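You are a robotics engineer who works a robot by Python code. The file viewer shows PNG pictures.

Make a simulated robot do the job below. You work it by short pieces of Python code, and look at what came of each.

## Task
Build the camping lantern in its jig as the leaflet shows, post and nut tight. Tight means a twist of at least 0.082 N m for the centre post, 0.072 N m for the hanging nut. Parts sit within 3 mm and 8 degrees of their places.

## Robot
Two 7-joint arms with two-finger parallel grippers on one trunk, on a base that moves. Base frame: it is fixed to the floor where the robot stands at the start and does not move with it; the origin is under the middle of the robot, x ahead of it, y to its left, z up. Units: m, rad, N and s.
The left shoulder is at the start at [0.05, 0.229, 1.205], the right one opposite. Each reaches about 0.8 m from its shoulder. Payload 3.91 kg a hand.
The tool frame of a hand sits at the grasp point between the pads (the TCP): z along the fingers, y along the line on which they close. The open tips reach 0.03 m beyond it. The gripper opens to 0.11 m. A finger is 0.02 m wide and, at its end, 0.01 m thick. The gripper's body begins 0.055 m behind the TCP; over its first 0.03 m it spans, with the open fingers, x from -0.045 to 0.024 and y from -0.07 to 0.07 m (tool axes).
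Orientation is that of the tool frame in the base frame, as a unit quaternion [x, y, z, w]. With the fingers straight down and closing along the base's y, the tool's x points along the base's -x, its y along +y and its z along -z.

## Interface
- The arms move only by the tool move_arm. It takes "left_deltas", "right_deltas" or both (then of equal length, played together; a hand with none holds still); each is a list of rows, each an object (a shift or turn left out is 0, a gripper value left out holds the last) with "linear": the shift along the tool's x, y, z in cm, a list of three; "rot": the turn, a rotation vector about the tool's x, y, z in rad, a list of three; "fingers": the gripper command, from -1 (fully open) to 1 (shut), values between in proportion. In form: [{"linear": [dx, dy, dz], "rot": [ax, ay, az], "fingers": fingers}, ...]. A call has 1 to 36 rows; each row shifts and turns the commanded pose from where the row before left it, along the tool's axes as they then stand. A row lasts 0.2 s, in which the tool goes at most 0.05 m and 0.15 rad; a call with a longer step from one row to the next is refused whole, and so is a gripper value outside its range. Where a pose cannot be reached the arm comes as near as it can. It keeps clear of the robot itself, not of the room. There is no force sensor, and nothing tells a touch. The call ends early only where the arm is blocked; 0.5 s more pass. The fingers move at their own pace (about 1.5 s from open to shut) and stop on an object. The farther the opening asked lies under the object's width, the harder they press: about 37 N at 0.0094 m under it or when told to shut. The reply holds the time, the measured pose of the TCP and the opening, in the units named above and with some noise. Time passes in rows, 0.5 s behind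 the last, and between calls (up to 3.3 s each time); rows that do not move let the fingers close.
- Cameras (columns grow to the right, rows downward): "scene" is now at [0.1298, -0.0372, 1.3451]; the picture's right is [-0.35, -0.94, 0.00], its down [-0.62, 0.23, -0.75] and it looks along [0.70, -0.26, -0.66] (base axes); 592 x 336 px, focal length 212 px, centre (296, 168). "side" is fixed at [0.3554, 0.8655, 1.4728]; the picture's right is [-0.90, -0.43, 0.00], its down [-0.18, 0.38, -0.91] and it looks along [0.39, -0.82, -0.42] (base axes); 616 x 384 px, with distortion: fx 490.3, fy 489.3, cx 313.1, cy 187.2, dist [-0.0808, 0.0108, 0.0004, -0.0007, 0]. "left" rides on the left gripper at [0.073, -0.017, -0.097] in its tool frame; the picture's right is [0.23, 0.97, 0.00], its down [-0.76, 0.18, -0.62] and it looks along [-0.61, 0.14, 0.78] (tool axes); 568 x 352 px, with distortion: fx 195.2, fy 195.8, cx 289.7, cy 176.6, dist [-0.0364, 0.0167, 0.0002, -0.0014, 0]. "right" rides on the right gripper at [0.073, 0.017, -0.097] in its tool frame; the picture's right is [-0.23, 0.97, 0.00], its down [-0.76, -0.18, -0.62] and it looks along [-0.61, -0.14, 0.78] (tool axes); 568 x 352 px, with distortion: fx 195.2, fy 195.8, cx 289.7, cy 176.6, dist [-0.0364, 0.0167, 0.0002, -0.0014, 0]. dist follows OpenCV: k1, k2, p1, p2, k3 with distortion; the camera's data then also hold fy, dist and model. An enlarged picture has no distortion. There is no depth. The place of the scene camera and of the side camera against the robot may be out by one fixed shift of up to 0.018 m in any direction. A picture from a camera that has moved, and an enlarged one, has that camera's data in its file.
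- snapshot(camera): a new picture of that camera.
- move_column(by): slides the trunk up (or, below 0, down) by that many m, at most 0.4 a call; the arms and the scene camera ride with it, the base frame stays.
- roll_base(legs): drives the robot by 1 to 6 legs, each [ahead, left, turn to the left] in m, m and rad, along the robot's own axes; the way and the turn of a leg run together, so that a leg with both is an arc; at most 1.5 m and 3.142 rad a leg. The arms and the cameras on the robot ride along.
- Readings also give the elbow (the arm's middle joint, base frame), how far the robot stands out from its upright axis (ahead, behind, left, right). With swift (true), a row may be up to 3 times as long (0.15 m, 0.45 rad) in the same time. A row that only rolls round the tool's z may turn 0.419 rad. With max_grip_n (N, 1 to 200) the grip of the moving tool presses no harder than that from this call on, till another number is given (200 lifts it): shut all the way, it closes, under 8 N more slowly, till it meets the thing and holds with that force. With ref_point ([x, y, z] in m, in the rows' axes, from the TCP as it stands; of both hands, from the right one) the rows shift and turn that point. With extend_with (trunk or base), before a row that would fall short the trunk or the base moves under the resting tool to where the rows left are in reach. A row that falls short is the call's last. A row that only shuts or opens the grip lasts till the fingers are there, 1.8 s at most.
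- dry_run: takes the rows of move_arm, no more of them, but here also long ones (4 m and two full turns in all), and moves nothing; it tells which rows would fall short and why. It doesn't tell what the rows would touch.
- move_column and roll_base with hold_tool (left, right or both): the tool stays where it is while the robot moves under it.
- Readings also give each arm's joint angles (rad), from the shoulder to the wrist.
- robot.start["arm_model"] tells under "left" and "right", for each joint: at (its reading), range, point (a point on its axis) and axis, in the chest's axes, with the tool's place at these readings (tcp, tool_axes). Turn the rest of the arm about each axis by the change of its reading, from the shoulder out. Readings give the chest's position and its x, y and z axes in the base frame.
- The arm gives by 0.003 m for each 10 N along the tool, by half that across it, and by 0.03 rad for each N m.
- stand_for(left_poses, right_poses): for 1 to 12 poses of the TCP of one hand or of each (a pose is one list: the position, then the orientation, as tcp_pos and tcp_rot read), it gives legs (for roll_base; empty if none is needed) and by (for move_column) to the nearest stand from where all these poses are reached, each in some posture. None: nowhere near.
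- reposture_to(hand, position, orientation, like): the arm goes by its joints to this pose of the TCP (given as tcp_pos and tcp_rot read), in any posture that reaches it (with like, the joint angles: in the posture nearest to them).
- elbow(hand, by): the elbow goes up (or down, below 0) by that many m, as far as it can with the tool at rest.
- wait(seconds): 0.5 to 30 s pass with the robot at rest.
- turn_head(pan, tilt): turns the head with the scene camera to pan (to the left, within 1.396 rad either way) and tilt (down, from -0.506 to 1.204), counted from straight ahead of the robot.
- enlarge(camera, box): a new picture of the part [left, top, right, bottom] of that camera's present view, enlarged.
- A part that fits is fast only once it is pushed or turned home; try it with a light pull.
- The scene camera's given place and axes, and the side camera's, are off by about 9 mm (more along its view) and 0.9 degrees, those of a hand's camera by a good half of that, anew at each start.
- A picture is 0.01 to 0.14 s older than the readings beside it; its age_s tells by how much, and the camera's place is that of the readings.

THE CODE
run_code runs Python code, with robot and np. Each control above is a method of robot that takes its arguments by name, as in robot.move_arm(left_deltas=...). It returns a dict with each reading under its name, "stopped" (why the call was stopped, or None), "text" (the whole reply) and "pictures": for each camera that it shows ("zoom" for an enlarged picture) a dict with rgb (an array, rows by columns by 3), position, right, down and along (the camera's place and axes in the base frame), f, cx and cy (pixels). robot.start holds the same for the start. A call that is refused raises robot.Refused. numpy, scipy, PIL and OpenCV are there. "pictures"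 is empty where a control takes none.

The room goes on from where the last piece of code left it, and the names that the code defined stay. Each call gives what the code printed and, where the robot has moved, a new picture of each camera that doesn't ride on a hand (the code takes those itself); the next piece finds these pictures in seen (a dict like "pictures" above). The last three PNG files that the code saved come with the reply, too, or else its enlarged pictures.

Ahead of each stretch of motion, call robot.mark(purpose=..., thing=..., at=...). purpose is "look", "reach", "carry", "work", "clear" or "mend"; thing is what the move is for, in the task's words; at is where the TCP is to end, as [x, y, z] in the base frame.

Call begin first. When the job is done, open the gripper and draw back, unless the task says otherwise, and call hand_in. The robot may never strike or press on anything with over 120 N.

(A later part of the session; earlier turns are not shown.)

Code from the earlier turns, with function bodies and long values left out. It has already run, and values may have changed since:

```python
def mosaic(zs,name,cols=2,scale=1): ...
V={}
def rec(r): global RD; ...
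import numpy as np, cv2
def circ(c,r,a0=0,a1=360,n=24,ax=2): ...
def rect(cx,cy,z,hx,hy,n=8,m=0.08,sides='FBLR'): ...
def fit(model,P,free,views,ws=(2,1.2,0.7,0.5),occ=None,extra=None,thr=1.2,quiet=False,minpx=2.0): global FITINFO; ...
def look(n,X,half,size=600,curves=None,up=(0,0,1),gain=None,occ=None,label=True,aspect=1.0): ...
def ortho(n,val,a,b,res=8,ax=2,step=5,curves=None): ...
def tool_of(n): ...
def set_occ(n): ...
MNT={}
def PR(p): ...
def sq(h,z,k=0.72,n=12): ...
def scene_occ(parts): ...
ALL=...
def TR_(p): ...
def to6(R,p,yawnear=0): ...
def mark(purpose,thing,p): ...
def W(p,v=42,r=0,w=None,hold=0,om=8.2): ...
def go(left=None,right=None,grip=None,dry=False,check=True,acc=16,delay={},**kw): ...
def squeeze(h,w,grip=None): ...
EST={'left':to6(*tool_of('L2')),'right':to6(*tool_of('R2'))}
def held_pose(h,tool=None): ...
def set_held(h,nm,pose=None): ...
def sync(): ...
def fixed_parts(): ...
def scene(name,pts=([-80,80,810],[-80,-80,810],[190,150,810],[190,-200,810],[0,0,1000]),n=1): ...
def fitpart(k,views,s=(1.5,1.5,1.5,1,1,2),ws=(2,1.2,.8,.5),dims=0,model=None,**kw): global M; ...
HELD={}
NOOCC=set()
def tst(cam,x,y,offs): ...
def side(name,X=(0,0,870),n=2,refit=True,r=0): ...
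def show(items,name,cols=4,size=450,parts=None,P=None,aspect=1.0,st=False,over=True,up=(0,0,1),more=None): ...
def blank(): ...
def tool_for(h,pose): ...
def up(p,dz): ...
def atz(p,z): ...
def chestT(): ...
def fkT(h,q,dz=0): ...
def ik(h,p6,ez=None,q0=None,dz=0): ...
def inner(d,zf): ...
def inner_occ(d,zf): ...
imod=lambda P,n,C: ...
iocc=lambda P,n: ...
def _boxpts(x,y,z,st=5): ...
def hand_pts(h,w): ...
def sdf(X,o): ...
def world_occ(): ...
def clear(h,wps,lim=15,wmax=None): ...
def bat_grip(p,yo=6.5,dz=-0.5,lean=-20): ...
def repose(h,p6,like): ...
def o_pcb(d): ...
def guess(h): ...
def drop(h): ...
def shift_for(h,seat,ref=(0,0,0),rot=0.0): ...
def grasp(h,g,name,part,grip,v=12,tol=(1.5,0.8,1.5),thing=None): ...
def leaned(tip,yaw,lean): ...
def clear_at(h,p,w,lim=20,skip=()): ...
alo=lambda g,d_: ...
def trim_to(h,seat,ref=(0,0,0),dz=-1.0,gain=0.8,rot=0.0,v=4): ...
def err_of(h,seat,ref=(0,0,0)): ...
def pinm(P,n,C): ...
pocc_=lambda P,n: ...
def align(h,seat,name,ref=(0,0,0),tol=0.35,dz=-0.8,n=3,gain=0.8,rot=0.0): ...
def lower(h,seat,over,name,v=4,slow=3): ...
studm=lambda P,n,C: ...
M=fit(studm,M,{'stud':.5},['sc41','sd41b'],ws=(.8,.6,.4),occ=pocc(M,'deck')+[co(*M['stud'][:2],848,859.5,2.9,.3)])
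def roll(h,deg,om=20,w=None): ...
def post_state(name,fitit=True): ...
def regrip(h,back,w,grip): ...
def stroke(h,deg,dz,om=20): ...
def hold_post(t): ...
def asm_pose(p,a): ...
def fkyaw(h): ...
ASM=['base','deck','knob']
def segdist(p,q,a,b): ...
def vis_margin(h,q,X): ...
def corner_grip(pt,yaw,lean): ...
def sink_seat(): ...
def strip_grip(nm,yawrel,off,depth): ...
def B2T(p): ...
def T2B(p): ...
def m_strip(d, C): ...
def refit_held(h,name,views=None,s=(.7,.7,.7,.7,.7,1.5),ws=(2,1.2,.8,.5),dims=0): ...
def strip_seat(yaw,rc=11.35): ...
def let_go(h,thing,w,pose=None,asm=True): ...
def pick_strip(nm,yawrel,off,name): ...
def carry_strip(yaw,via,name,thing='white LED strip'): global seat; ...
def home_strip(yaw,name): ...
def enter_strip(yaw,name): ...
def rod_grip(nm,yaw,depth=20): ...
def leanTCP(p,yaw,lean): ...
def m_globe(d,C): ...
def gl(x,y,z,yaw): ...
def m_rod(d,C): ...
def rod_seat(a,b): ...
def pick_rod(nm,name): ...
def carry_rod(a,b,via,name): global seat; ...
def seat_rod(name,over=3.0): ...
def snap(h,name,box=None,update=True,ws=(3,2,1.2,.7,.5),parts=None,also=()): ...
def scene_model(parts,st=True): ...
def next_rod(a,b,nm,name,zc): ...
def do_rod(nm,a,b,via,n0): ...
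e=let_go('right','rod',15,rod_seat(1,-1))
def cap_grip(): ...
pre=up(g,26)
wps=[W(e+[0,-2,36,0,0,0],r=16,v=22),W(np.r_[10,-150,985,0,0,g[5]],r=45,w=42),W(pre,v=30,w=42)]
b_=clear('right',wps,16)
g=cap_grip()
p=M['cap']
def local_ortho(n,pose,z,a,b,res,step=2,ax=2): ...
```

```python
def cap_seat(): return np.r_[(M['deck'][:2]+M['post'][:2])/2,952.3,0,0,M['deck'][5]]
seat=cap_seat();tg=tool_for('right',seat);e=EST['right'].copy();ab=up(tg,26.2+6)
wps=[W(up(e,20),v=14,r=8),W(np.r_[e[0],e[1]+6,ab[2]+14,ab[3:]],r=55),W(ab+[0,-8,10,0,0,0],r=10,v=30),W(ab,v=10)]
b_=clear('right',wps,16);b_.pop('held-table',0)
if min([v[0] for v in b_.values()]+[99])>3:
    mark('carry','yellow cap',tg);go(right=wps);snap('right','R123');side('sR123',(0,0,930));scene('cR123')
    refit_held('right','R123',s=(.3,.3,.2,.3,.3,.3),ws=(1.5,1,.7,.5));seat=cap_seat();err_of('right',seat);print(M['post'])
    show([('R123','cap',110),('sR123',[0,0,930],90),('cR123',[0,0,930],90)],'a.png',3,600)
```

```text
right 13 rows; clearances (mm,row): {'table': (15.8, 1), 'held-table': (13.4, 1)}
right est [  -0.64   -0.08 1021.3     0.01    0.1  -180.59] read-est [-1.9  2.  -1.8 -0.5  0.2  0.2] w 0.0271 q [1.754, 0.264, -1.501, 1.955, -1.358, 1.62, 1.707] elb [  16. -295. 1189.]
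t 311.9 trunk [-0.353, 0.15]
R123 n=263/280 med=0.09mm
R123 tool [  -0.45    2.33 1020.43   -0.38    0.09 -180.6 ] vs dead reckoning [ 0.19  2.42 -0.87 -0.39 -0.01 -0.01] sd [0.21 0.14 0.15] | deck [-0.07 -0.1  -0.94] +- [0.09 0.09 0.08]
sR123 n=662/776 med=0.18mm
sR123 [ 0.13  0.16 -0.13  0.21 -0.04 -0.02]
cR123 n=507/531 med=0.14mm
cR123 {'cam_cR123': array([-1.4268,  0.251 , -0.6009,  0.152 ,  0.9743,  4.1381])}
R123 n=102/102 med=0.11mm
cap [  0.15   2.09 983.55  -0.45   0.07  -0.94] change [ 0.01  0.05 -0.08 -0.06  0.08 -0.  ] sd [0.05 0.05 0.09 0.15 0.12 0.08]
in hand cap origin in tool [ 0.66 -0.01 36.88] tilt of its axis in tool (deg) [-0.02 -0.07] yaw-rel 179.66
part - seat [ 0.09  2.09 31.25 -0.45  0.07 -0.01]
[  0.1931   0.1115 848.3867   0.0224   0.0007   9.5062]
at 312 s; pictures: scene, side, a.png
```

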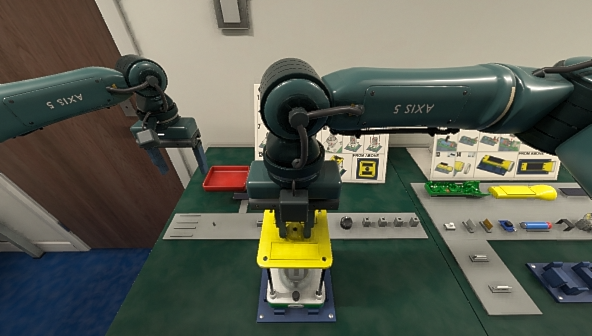

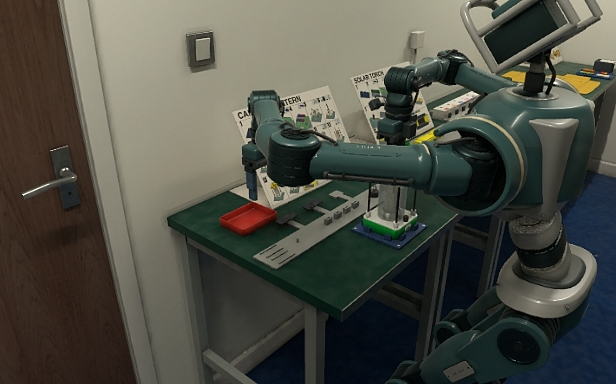

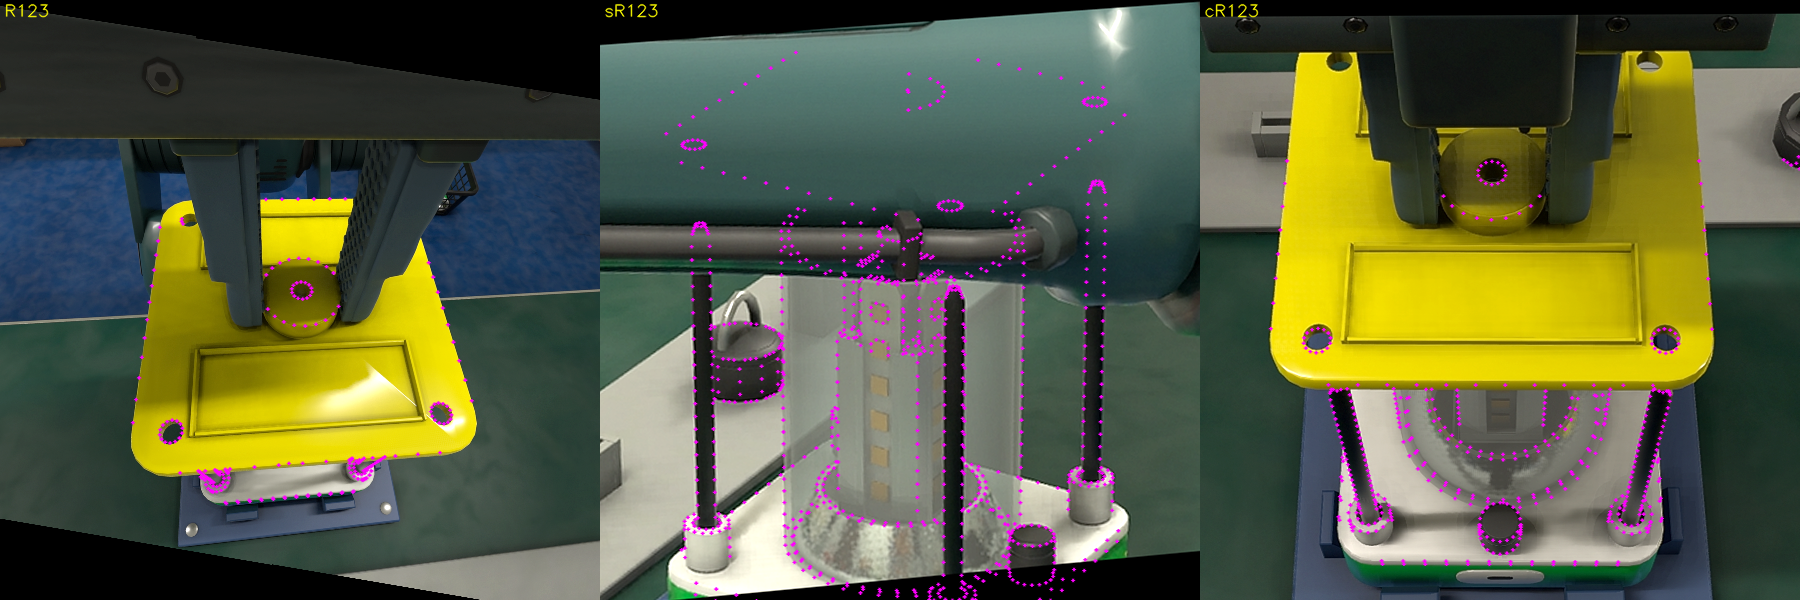

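```python
t=trim_to('right',seat,(0,0,0),dz=-2.5,gain=0.9,rot=0.7)
go(right=[W(t,v=4)]);snap('right','R124');scene('cR124');seat=cap_seat();err_of('right',seat)
fitpart('cap',['cR124'],s=(1,1,.3,.2,.2,.5),ws=(1.5,1,.7,.5));sync()
show([('cR124',[0,0,980],70)],'a.png',1,700)
```

```text
right est [  -0.56    0.25 1017.93   -0.07    0.04 -180.6 ] read-est [-0.8 -1.9  1.3  0.2  0.2  0. ] w 0.0271 q [1.749, 0.281, -1.501, 1.97, -1.363, 1.611, 1.703] elb [  17. -300. 1188.]
t 312.6 trunk [-0.353, 0.15]
R124 n=254/269 med=0.09mm
R124 tool [  -0.49   -1.01 1018.72    0.19    0.09 -180.61] vs dead reckoning [ 0.07 -1.26  0.79  0.25  0.05 -0.01] sd [0.21 0.13 0.15] | deck [-0.07 -0.14 -0.87] +- [0.09 0.09 0.08]
cR124 n=488/508 med=0.14mm
cR124 {'cam_cR124': array([ 0.164 ,  0.7715,  0.4637,  0.2369, -0.2738,  0.4169])}
part - seat [ 0.05 -0.85 29.54  0.12  0.07 -0.08]
cR124 n=76/76 med=0.13mm
cap [  1.24  -1.24 982.01   0.15   0.12  -0.99] change [ 1.13 -0.36  0.17  0.03  0.05 -0.04] sd [0.16 0.09 0.25 0.18 0.19 0.13]
at 313 s; pictures: scene, side, a.png
```

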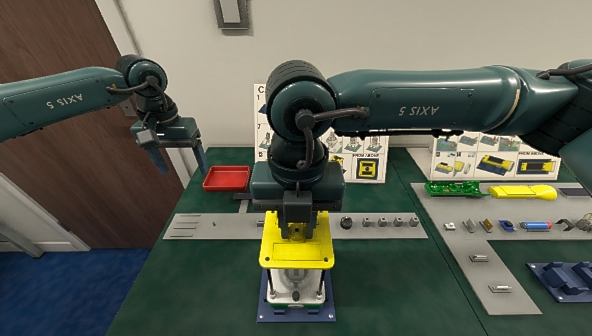

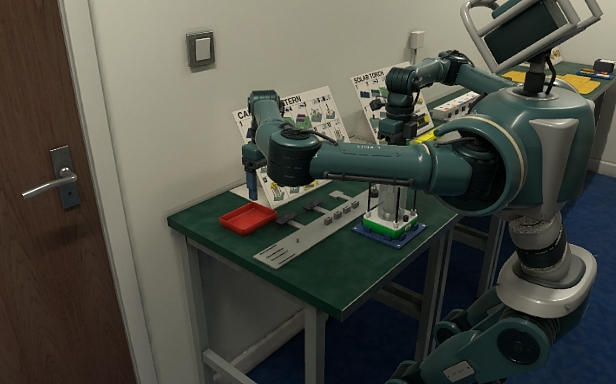

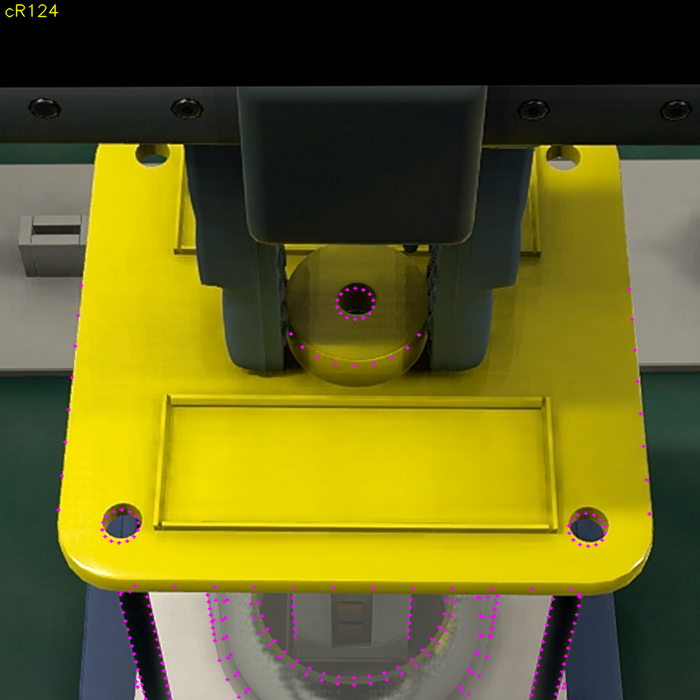

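```python
bak={n:(V[n]['R'].copy(),V[n]['C'].copy()) for n in('R124','cR124')}
ps=fixed_parts()+['cap']
Q=fit(scene_model(ps),M,{'cap':[1,1,1,.4,.4,.5],'cam_R124':[3,3,3,1,1,1],'cam_cR124':[2,2,2,1,1,1]},['R124','cR124'],ws=(1.5,1,.7,.5),occ=scene_occ([k for k in ALL if k not in NOOCC])(M))
print(Q['cap'].round(2),FITINFO['sd']['cap'].round(2),FITINFO['cam'],to6(*tool_of('R124'),-180).round(2),guess('right').round(2),seat)
for n in bak: V[n]['R'],V[n]['C']=bak[n]
print([ (n,V[n]['C'].round(1),V[n]['rd']['trunk travel left (down, up)'][1]) for n in('sc105','cR109','cR113','cR117','cR121','cR123','cR124')])
mosaic([local_ortho('R122g',held_pose('right',tool_of('R122g')),15,(-8,8),(-8,8),40,step=1),local_ortho('R121',np.array([-10.58,-160.28,804.61,0,0,0.72]),15,(-8,8),(-8,8),40,step=1)],'a.png',2)
```

```text
R124 n=358/380 med=0.10mm  cR124 n=573/592 med=0.15mm
[  0.66  -1.09 982.07   0.2    0.32  -0.91] [0.1  0.07 0.15 0.12 0.12 0.06] {'cam_R124': array([ 0.5297,  1.0942, -0.1123,  0.1928, -0.1119, -0.0069]), 'cam_cR124': array([-0.4045, -1.6146, -0.1729, -0.6072,  0.2053, -0.7087])} [  -0.26   -1.14 1018.71    0.22    0.15 -180.61] [  -1.04   -1.39 1019.97    0.09    0.23 -180.52] [  0.0588  -0.0319 952.3      0.       0.      -0.8701]
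[('sc105', array([-194.5,    2. , 1290.1]), 0.148), ('cR109', array([-194.5,    0.8, 1294.2]), 0.148), ('cR113', array([-194.1,    1.5, 1296.1]), 0.148), ('cR117', array([-194.2,    1. , 1296.9]), 0.148), ('cR121', array([-193.9,    1.1, 1291.5]), 0.144), ('cR123', array([-193.8,    2.1, 1289.6]), 0.15), ('cR124', array([-193.5,    1.8, 1290. ]), 0.15)]
at 313 s; pictures: a.png
```

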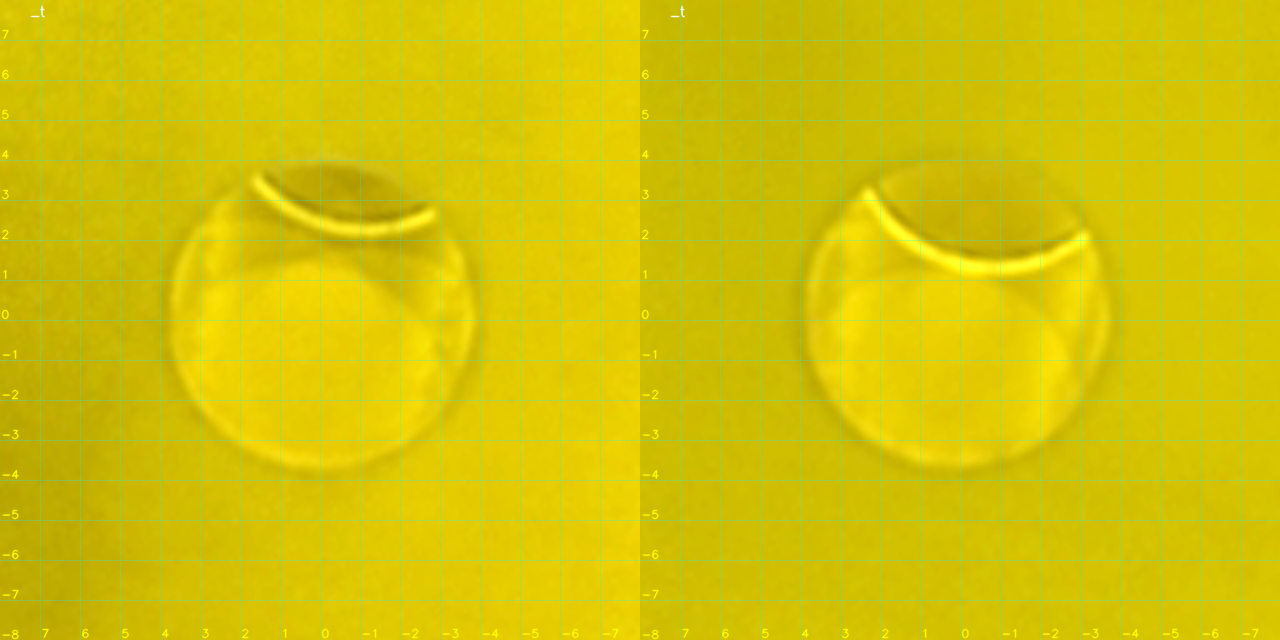

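```python
e=EST['right'].copy();t=e+[-0.1,0.55,-1.5,0,0,0]
go(right=[W(t,v=2.5,r=0.5),W(atz(t,e[2]-16.5),v=3.5)]);snap('right','R125');scene('cR125');seat=cap_seat()
old=HELD['right'];refit_held('right','R125',s=(.3,.3,.4,.6,.6,.3),ws=(1.5,1,.7,.5));err_of('right',seat);print(RD['right_width'])
show([('R125','cap',75),('cR125',[0,0,965],70)],'a.png',2,700)
```

```text
right est [  -0.59   -0.46 1002.22    0.19    0.09 -180.61] read-est [-0.6  0.4 -0.8 -0.1  0.2  0.1] w 0.0271 q [1.721, 0.281, -1.529, 1.979, -1.401, 1.588, 1.709] elb [  19. -299. 1186.]
t 314.0 trunk [-0.353, 0.15]
R125 n=232/246 med=0.08mm
R125 tool [  -0.29   -0.49 1002.32    0.13    0.07 -180.59] vs dead reckoning [ 0.3  -0.03  0.1  -0.06 -0.02  0.02] sd [0.19 0.12 0.15] | deck [ 0.01 -0.17 -0.83] +- [0.09 0.1  0.08]
cR125 n=423/438 med=0.15mm
cR125 {'cam_cR125': array([ 0.0639,  0.7912, -0.0597,  0.3778, -0.0204,  0.2671])}
R125 n=102/102 med=0.07mm
cap [  0.31  -0.39 965.4    0.01   0.09  -0.93] change [-0.01  0.01 -0.03 -0.05  0.04  0.  ] sd [0.05 0.05 0.09 0.16 0.12 0.08]
in hand cap origin in tool [ 0.65 -0.02 36.91] tilt of its axis in tool (deg) [ 0.01 -0.12] yaw-rel 179.66
part - seat [ 0.17 -0.33 13.1   0.01  0.09 -0.09]
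0.0271
at 314 s; pictures: scene, side, a.png
```

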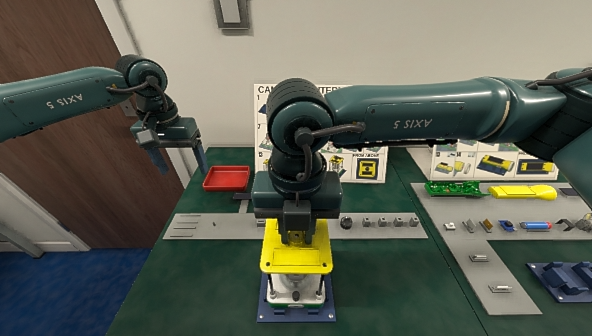

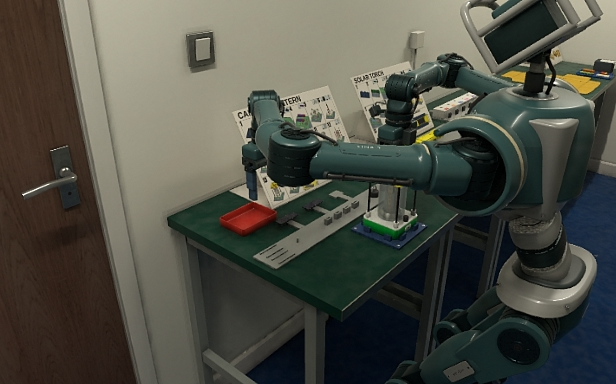

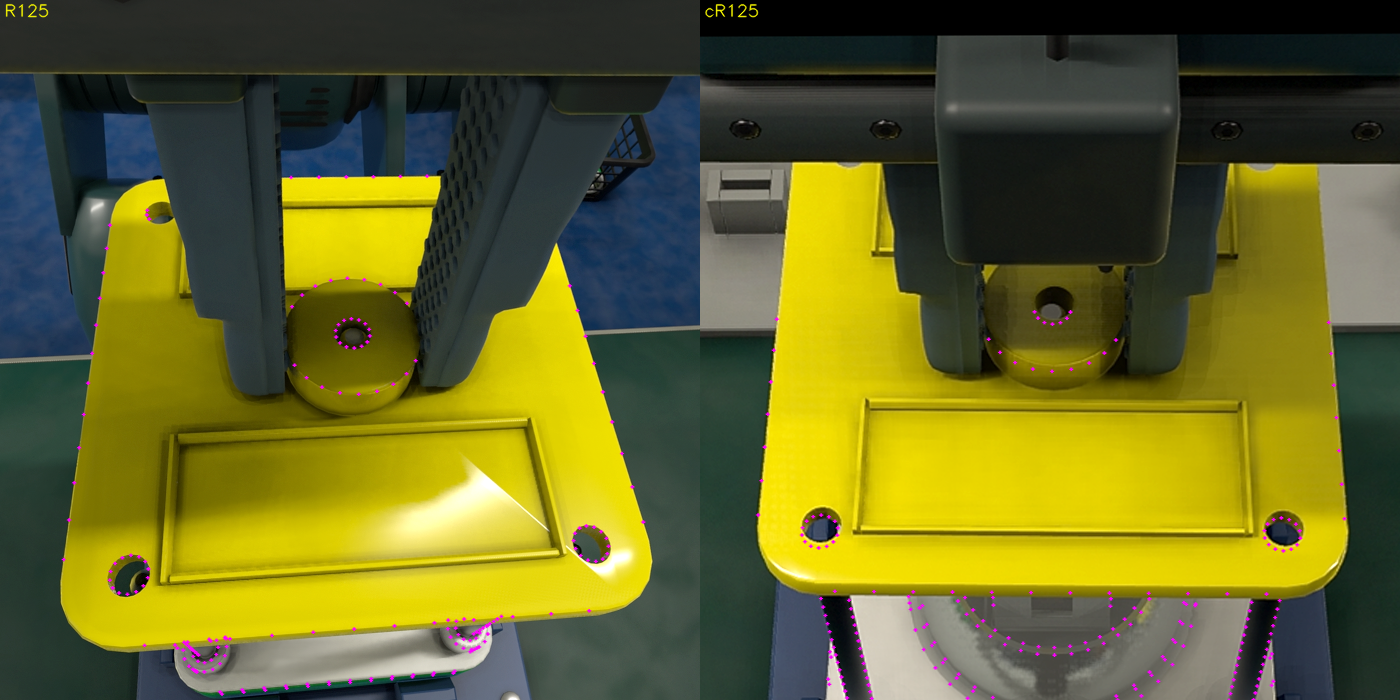

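```python
e=EST['right'].copy();tz=shift_for('right',seat)[2]
go(right=[W(atz(e,tz-3),v=3.5,hold=1)]);snap('right','R126',update=False)
M['cap']=held_pose('right',tool_of('R126'));fitpart('cap',['R126'],s=(.3,.3,.6,.6,.6,.3),ws=(1.5,1,.7,.5));print('cap - seat',(M['cap']-cap_seat()).round(2));CAPP=M['cap'].copy()
show([('R126','cap',75)],'a.png',1,800)
```

```text
right est [  -0.29   -0.49  986.21    0.13    0.07 -180.59] read-est [-1.2  0.8  2.7 -0.1  0.   0. ] w 0.0271 q [1.7, 0.281, -1.552, 1.988, -1.435, 1.567, 1.712] elb [  20. -301. 1175.]
t 315.3 trunk [-0.353, 0.15]
R126 n=257/269 med=0.09mm
R126 tool [  -0.38   -0.39  988.82    0.19   -0.   -180.57] vs dead reckoning [-0.09  0.1   2.61  0.06 -0.07  0.01] sd [0.1 0.1 0.1] | deck [-0.06 -0.06 -0.94] +- [0.09 0.1  0.07]
R126 n=96/98 med=0.04mm
cap [  0.52  -0.32 951.99   0.24   0.18  -0.95] change [ 0.25 -0.07  0.08  0.17  0.16 -0.03] sd [0.06 0.05 0.09 0.16 0.12 0.07]
cap - seat [ 0.45 -0.37 -0.31  0.24  0.18 -0.  ]
at 315 s; pictures: scene, side, a.png
```

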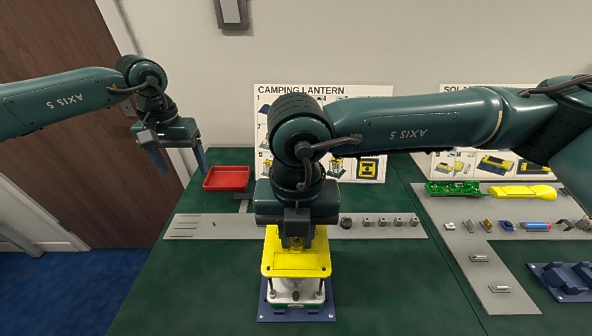

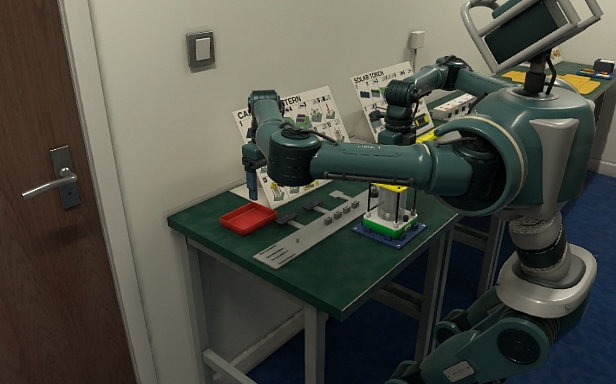

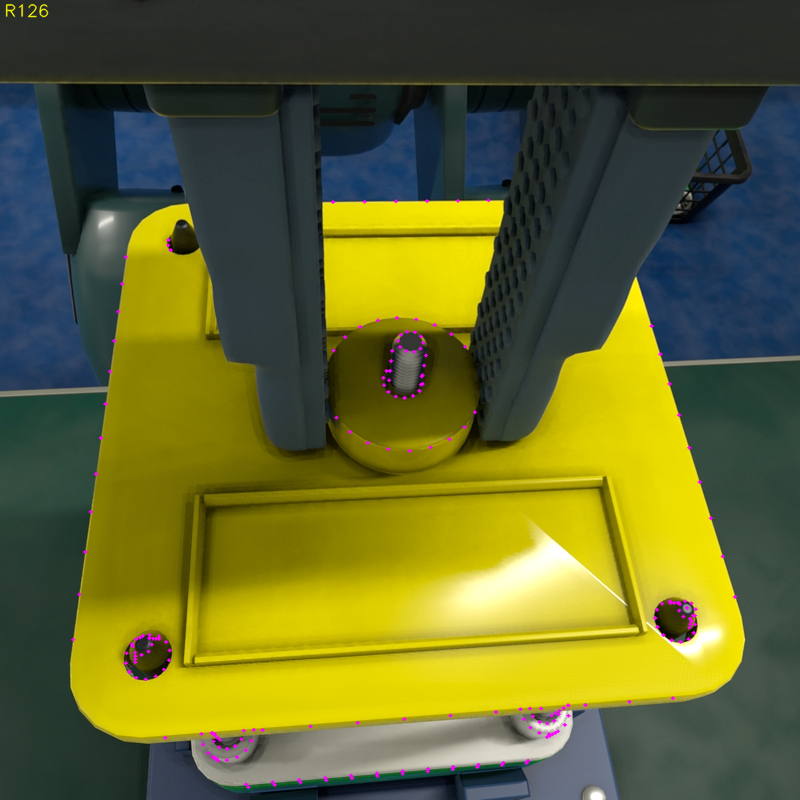

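```python
print(M['nut'],M['d_nut'],M['panel1'],M['panel2'],M['d_panel'])
e=let_go('right','yellow cap',40,np.r_[CAPP[:2],952.05,0,0,CAPP[5]])
ny=(M['nut'][5]+15)%30;ny+=30 if ny<15 else 0;print('grip yaw',ny)
wr=np.array([150,-228,935,0,0,ny])
wps=[W(up(e,32),v=18,r=14),W(np.r_[75,-135,1020,0,0,-80],r=60),W(wr,w=44)]
b_=clear('right',wps,16)
print(ik('right',wr,None,q0=[1.5,.7,-1.6,1.7,-1.6,1.5,-2.5]),ik('right',np.array([140,-133,846,0,0,ny]),None,q0=[1.5,.7,-1.6,1.7,-1.6,1.5,-2.5]))
go(right=wps,dry=True)
```

```text
[ 140.1695 -133.0121  810.2087    0.        0.        1.0242] [15.1973 16.3859] [236.8052 149.9465 816.3426   0.       0.      -0.1369] [236.9493  40.1602 816.1089   0.       0.      -0.1252] [12.1489 35.2487  2.3772]
right est [  -0.29   -0.49  986.21    0.13    0.07 -180.59] read-est [-0.1  0.8  0.5 -0.  -0.1  0. ] w 0.0403 q [1.698, 0.279, -1.555, 1.988, -1.438, 1.567, 1.714] elb [  21. -300. 1176.]
t 316.0 trunk [-0.353, 0.15]
grip yaw 16.024190676993186
right 27 rows; clearances (mm,row): {'cap': (6.1, 1), 'globe': (14.8, 1), 'post': (11.3, 4)}
(array([ 1.55,  0.82, -1.58,  1.71, -1.59,  1.54, -2.54]), array([ -56., -446., 1134.]), 0.0) (array([ 1.4 ,  0.57, -1.66,  1.64, -1.73,  1.4 , -2.34]), array([ -15., -385., 1091.]), 0.0)
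DRY 27 rows: every row is in reach
at 316 s; pictures: scene, side
```

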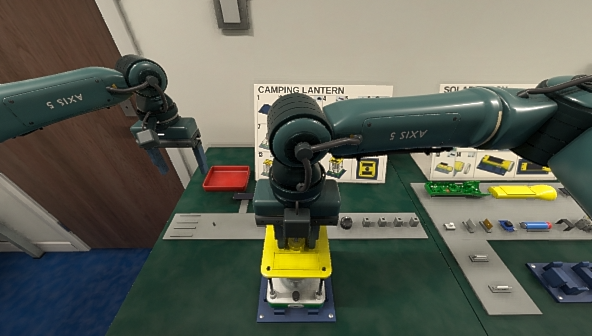

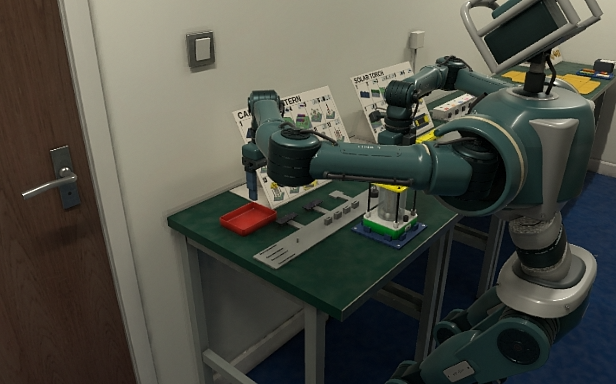

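```python
mark('clear','yellow cap',wr);go(right=wps)
def panel_grip(nm,off): p=M[nm];return np.r_[p[0]+off,p[1],p[2]-0.4+30,0,0,p[5]]
M['panel1'][2]=M['panel2'][2]=816.2
g=panel_grip('panel1',3.5);pre=up(g,18)
wl=[W(up(pre,40)+[-6,14,0,0,0,0],r=30,w=82),W(pre,v=20)]
b_=clear('left',wl,16)
if min([v[0] for v in b_.values()]+[99])>3:
    mark('reach','solar panel',g);go(left=wl);snap('left','L127');side('sL127',(0,0,900));scene('cL127')
    show([('L127','panel1',55),('sL127','panel1',50),('cL127',[0,0,950],80)],'a.png',3,600)
```

```text
right est [ 150.   -228.    935.      0.      0.     16.02] read-est [ 0.1 -0.2  1.1 -0.3 -0.3  0.2] w 0.044 q [1.452, 0.82, -1.464, 1.714, -1.655, 1.6, -2.541] elb [ -58. -447. 1119.]
t 321.8 trunk [-0.353, 0.15]
left 8 rows; clearances (mm,row): {'redtray': (15.3, 8)}
left est [240.31 149.95 863.8    0.     0.    -0.14] read-est [-0.4  2.3  0.9 -0.1 -0.2 -0.1] w 0.0823 q [1.471, 0.433, -1.702, 1.169, -1.588, 1.374, -2.396] elb [   8.  336. 1114.]
t 323.9 trunk [-0.358, 0.145]
L127 n=143/144 med=0.10mm
L127 tool [240.46 149.81 864.1   -0.1   -0.09  -0.18] vs dead reckoning [ 0.16 -0.14  0.3  -0.1  -0.09 -0.04] sd [0.06 0.09 0.12] | deck [-0.06 -0.06 -0.94] +- [0.5 0.5 0.3]
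sL127 n=793/911 med=0.16mm
sL127 [ 0.04 -0.02 -0.13 -0.03 -0.04 -0.11]
cL127 n=689/714 med=0.14mm
cL127 {'cam_cL127': array([-1.0771, -3.2041, -0.9476, -1.3117,  0.7519,  0.2153])}
at 324 s; pictures: scene, side, a.png
```

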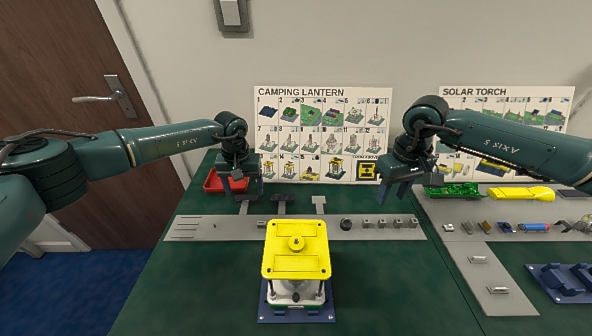

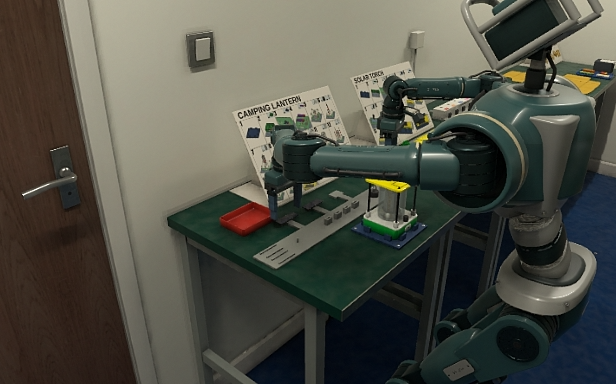

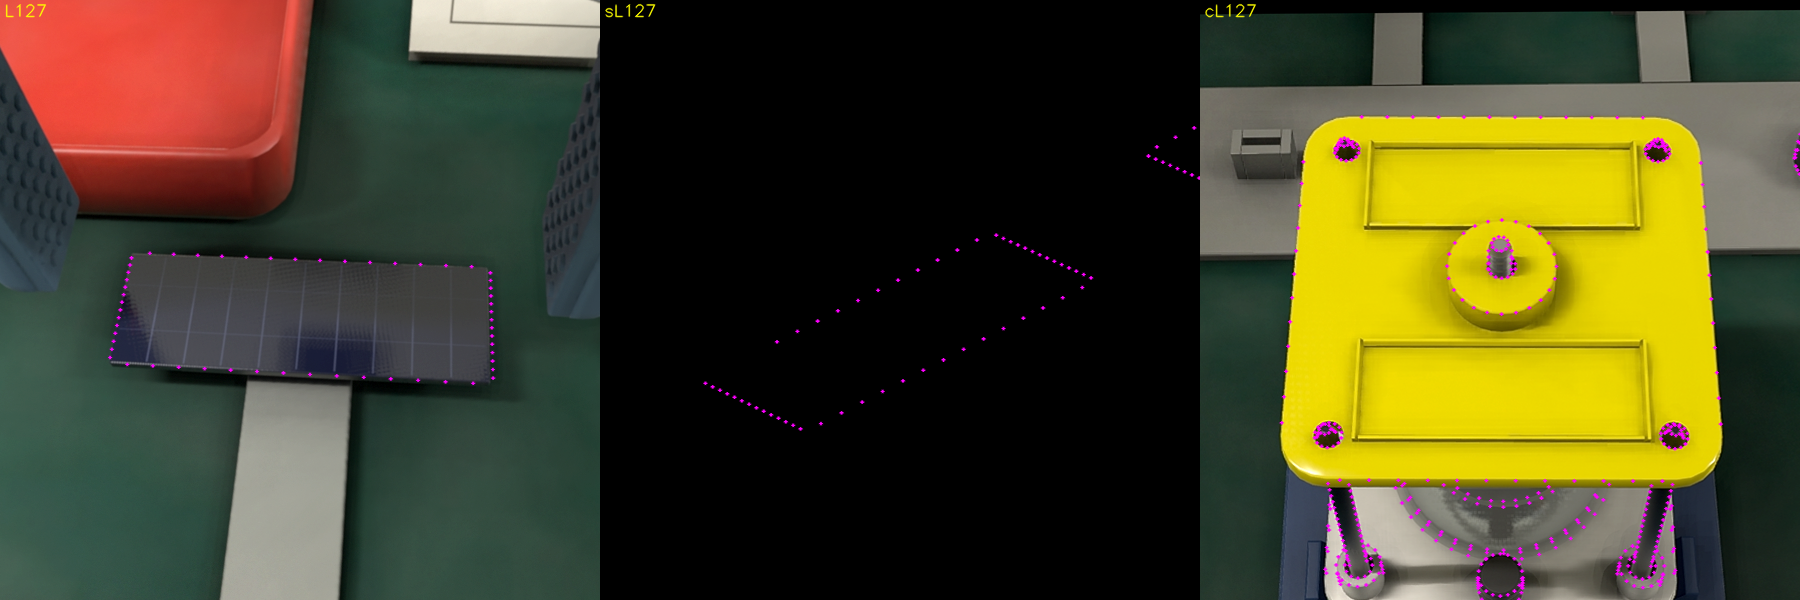

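```python
side('sd127',(237,100,818),refit=False);V['sd127']['R'],V['sd127']['C']=V['sL127']['R'],V['sL127']['C']
p=M['panel1']
mosaic([look('L127',p[:3]+[-12,30,1],9,560,up=(0,0,1))['rgb'],look('L127',p[:3]+[-12,-30,1],9,560,up=(0,0,1))['rgb'],look('sd127',M['panel2'][:3]+[-6,22,0],28,560)['rgb'],ortho('L127',p[0]-12,(811,823),(p[1]+26,p[1]+38),res=46,ax=0,step=1),ortho('sd127',M['panel2'][1]+35,(806,826),(222,252),res=18,ax=1,step=2),ortho('sd127',M['panel2'][0]-12,(806,826),(50,80),res=18,ax=0,step=2)],'a.png',3)
```

```text
at 324 s; pictures: a.png
```

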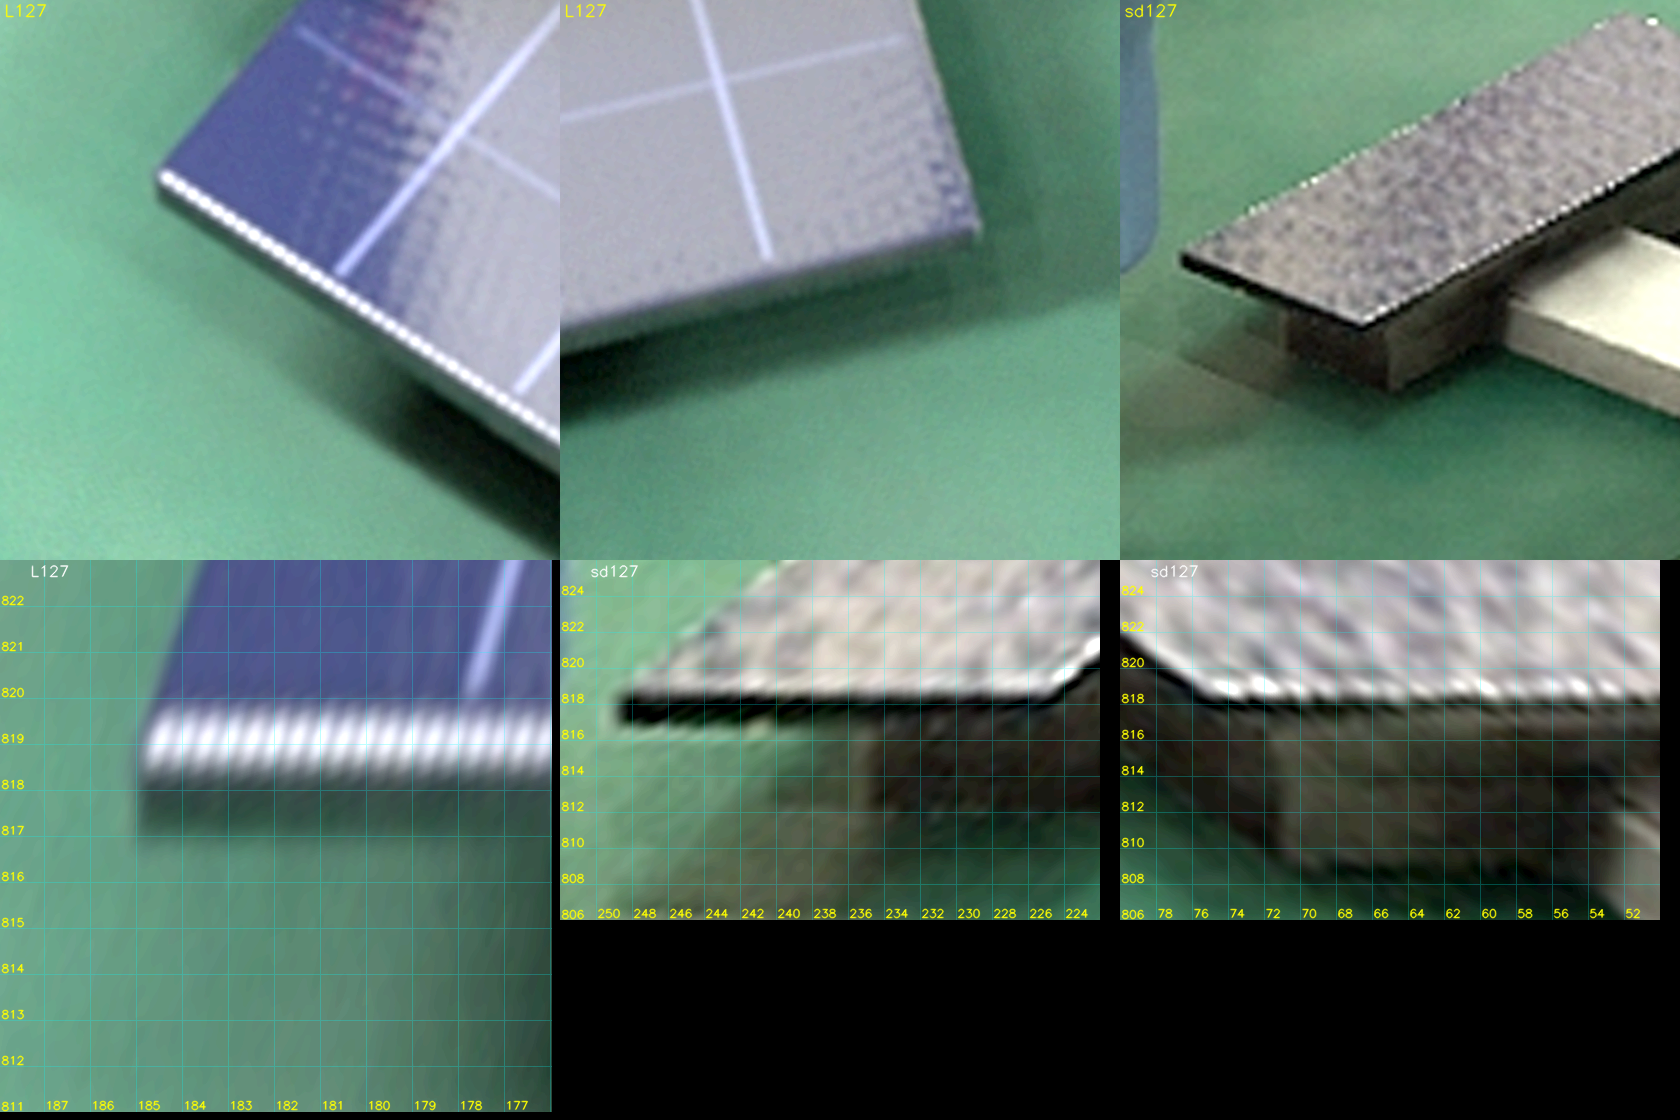

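```python
def m_panel(d,C):
    hx,hy,t=d;z=lambda s:0.1 if s else t-0.1
    return rect(0,0,z(C[0]<-hx),hx,hy,16,.05,'F')+rect(0,0,z(C[0]>hx),hx,hy,16,.05,'B')+rect(0,0,z(C[1]>hy),hx,hy,10,.08,'L')+rect(0,0,z(C[1]<-hy),hx,hy,10,.08,'R')
M['d_panel']=np.array([12.,35.,2.]);M['panel1'][2]=M['panel2'][2]=816.6
fitpart('panel2',['sd127','R83','R88'],s=(.4,.4,.3,.01,.01,.4),ws=(1,.7,.5));M['panel1'][2]=M['panel2'][2]
fitpart('panel1',['sd127','L127','R88'],s=(.4,.4,.2,.01,.01,.4),ws=(1,.7,.5))
def pick_panel(nm,off,name):
    g=panel_grip(nm,off);g[2]-=0.1;h='left'
    go(left=[W(g,v=8)]);snap(h,name);d=EST[h]-g;print('tips below the underside: %.2f'%(M[nm][2]-(EST[h][2]-30)),d.round(2))
    if d[2]>0.55 or d[2]<-0.9 or abs(d[1])>1.5 or abs(d[0])>1.8:
        t=EST[h].copy();t[:3]-=0.7*d[:3];go(left=[W(t,v=3)]);snap(h,name+'b');print('tips below the underside: %.2f'%(M[nm][2]-(EST[h][2]-30)))
    squeeze(h,0,grip=12);set_held(h,nm);HELD[h][2][1]=0
    snap(h,name+'g',update=False);v=V[name+'g'];Rt=TR_(EST[h]);v['R']=Rt@MNT[h][0];v['C']=EST[h][:3]+Rt@MNT[h][1];set_occ(name+'g')
    refit_held(h,name+'g',s=(.6,.8,.15,.2,.2,.8),ws=(1.5,1,.7,.5))
    show([(name,nm,50),(name+'g',nm,50)],'a.png',2,700)
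pick_panel('panel1',3.5,'L128')
```

```text
sd127 n=52/52 med=0.12mm  R83 n=28/28 med=0.12mm  R88 n=22/22 med=0.04mm
panel2 [237.03  40.17 816.73   0.     0.    -0.06] change [0.08 0.01 0.13 0.   0.   0.06] sd [0.15 0.06 0.12 0.01 0.01 0.21]
sd127 n=48/49 med=0.12mm  L127 n=52/52 med=0.03mm  R88 n=27/27 med=0.11mm
panel1 [236.75 150.18 816.93   0.    -0.    -0.12] change [-0.06  0.23  0.21  0.   -0.    0.02] sd [0.07 0.05 0.09 0.01 0.01 0.13]
left est [240.25 150.18 846.43   0.     0.    -0.12] read-est [ 0.   0.4 -0.9 -0.1 -0.2 -0.1] w 0.0823 q [1.442, 0.421, -1.71, 1.141, -1.602, 1.344, -2.405] elb [  10.  334. 1103.]
t 324.9 trunk [-0.358, 0.145]
L128 n=126/128 med=0.03mm
L128 tool [241.28 150.13 845.75  -0.1    0.05  -0.1 ] vs dead reckoning [ 1.04 -0.05 -0.68 -0.1   0.05  0.02] sd [0.04 0.05 0.1 ] | deck [-0.06 -0.06 -0.94] +- [0.5 0.5 0.3]
tips below the underside: 1.18 [ 1.04 -0.05 -0.68 -0.1   0.05  0.02]
left width 0.0693 t 326.3
in hand panel1 origin in tool [ 4.51  0.1  28.83] tilt of its axis in tool (deg) [ 0.05 -0.1 ] yaw-rel -0.02
L128g n=70/76 med=0.02mm
L128g tool [241.28 151.04 846.79   0.03   0.05  -0.12] vs dead reckoning [ 0.    0.92  1.04  0.13 -0.   -0.02] sd [0.07 0.13 0.29] | deck [-0.06 -0.06 -0.94] +- [0.5 0.5 0.3]
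L128g n=38/38 med=0.04mm
panel1 [236.26 150.13 816.88  -0.01   0.03  -0.12] change [-0.49  0.04 -0.05 -0.01  0.03 -0.  ] sd [0.1  0.16 0.14 0.2  0.19 0.21]
in hand panel1 origin in tool [ 4.99  0.04 28.88] tilt of its axis in tool (deg) [ 0.03 -0.09] yaw-rel -0.02
at 326 s; pictures: scene, side, a.png
```

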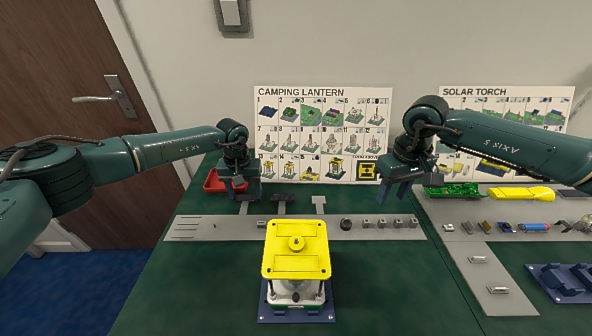

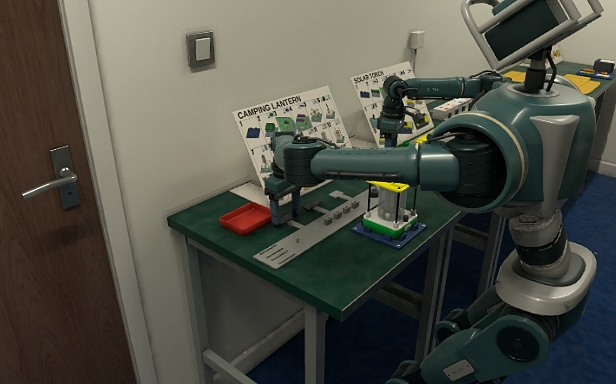

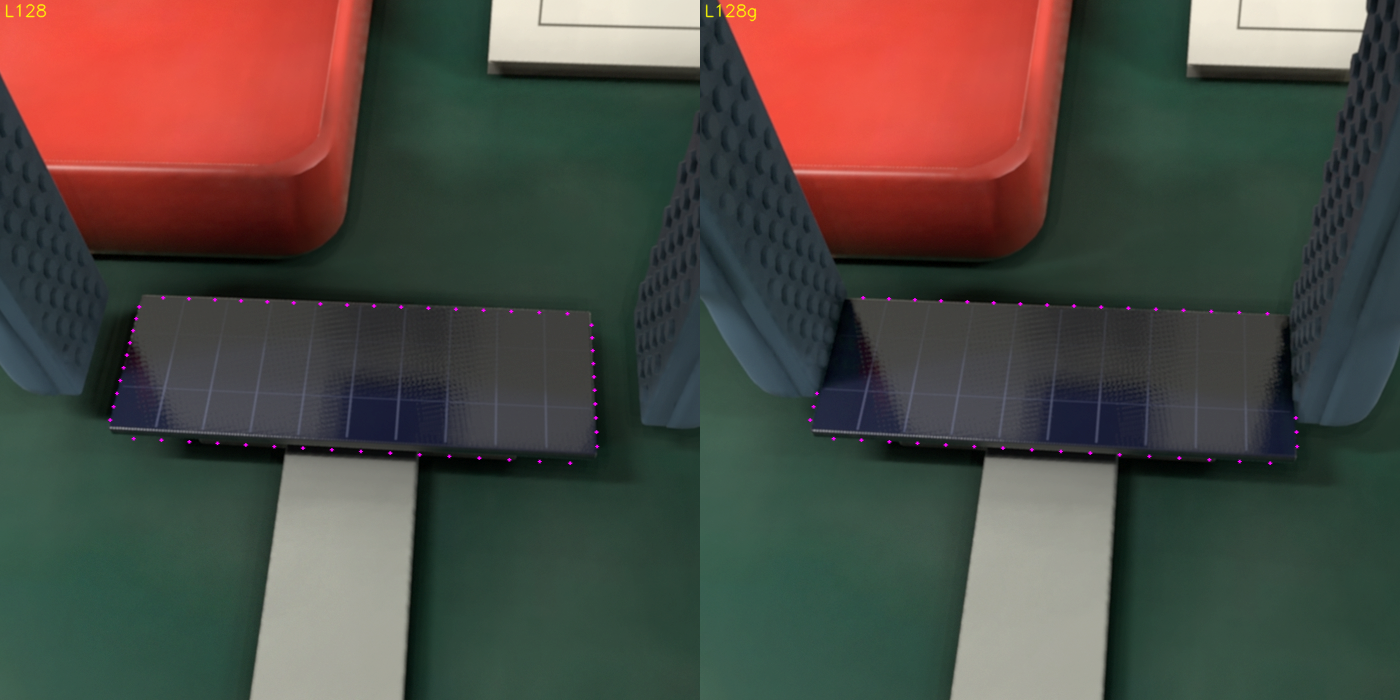

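```python
def m_cap(d,C):
    h,zt,p,ri,rb,hb,rh=d
    cs=sq(h,zt-.4)+[circ((0,0,zt+hb),rh,n=14),circ((0,0,zt+hb),rb,n=24)]+[circ((a*p,b*p,zt),ri,n=14) for a in(1,-1) for b in(1,-1)]
    return cs
def panel_seat(a):
    p=M['cap'];return np.r_[p[:3]+PR(p)@[a*31,0,5.0],p[3],p[4],p[5]]
def carry_panel(a,name):
    global seat
    h='left';nm=HELD[h][0];seat=panel_seat(a);tg=tool_for(h,seat);e=EST[h].copy();ab=atz(tg,959.05+30+4)
    wps=[W(up(e,14),v=10,r=6),W(np.r_[e[0]*0.75+ab[0]*0.25,e[1]*0.75+ab[1]*0.25,1022,ab[3:]],r=70),W(atz(ab,1024),r=12),W(ab,v=12)]
    b_=clear(h,wps,16)
    if min([v[0] for v in b_.values()]+[99])<2.5: blank();return
    mark('carry','solar panel',tg)
    if not go(left=wps): return
    snap(h,name);fitpart('cap',[name],s=(.4,.4,.1,.1,.1,.4),ws=(1,.7,.5));refit_held(h,name,s=(.6,.5,.15,.2,.2,.6),ws=(1.5,1,.7,.5));seat=panel_seat(a);err_of(h,seat)
    show([(name,nm,55)],'a.png',1,900)
carry_panel(-1,'L129')
```

```text
left 15 rows; clearances (mm,row): {'redtray': (13.7, 1), 'cap': (6.2, 15), 'rod1': (7.6, 15), 'rod3': (7.7, 15), 'held-cap': (5.3, 15), 'globe': (11.1, 15), 'held-rod1': (9.2, 15), 'held-rod3': (10.4, 15), 'held-globe': (12.2, 15)}
left est [-25.47   0.11 993.05  -0.09   0.03  -0.93] read-est [-0.9 -0.3 -0.7 -0.  -0.2 -0.1] w 0.0693 q [1.747, 0.3, -1.592, 2.096, -1.412, 1.511, -1.367] elb [  21.  296. 1199.]
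t 329.8 trunk [-0.358, 0.145]
L129 n=628/666 med=0.14mm
L129 tool [-27.77  -0.53 991.91   0.02  -0.17  -1.09] vs dead reckoning [-2.3  -0.64 -1.14  0.11 -0.2  -0.16] sd [0.07 0.07 0.06] | deck [-0.3  -0.23 -0.8 ] +- [0.06 0.07 0.04]
L129 n=120/122 med=0.09mm
cap [  0.49  -0.53 951.98   0.01   0.02  -0.88] change [ 0.22 -0.04 -0.07  0.01  0.02 -0.07] sd [0.07 0.05 0.08 0.08 0.06 0.07]
L129 n=38/38 med=0.02mm
panel1 [-32.64  -0.3  962.99   0.09  -0.21  -1.06] change [ 0.03  0.08 -0.02 -0.01 -0.    0.05] sd [0.09 0.14 0.14 0.19 0.19 0.19]
in hand panel1 origin in tool [ 4.97  0.13 28.9 ] tilt of its axis in tool (deg) [ 0.03 -0.08] yaw-rel 0.03
part - seat [-2.14 -0.24  6.01  0.09 -0.22 -0.18]
at 330 s; pictures: scene, side, a.png
```

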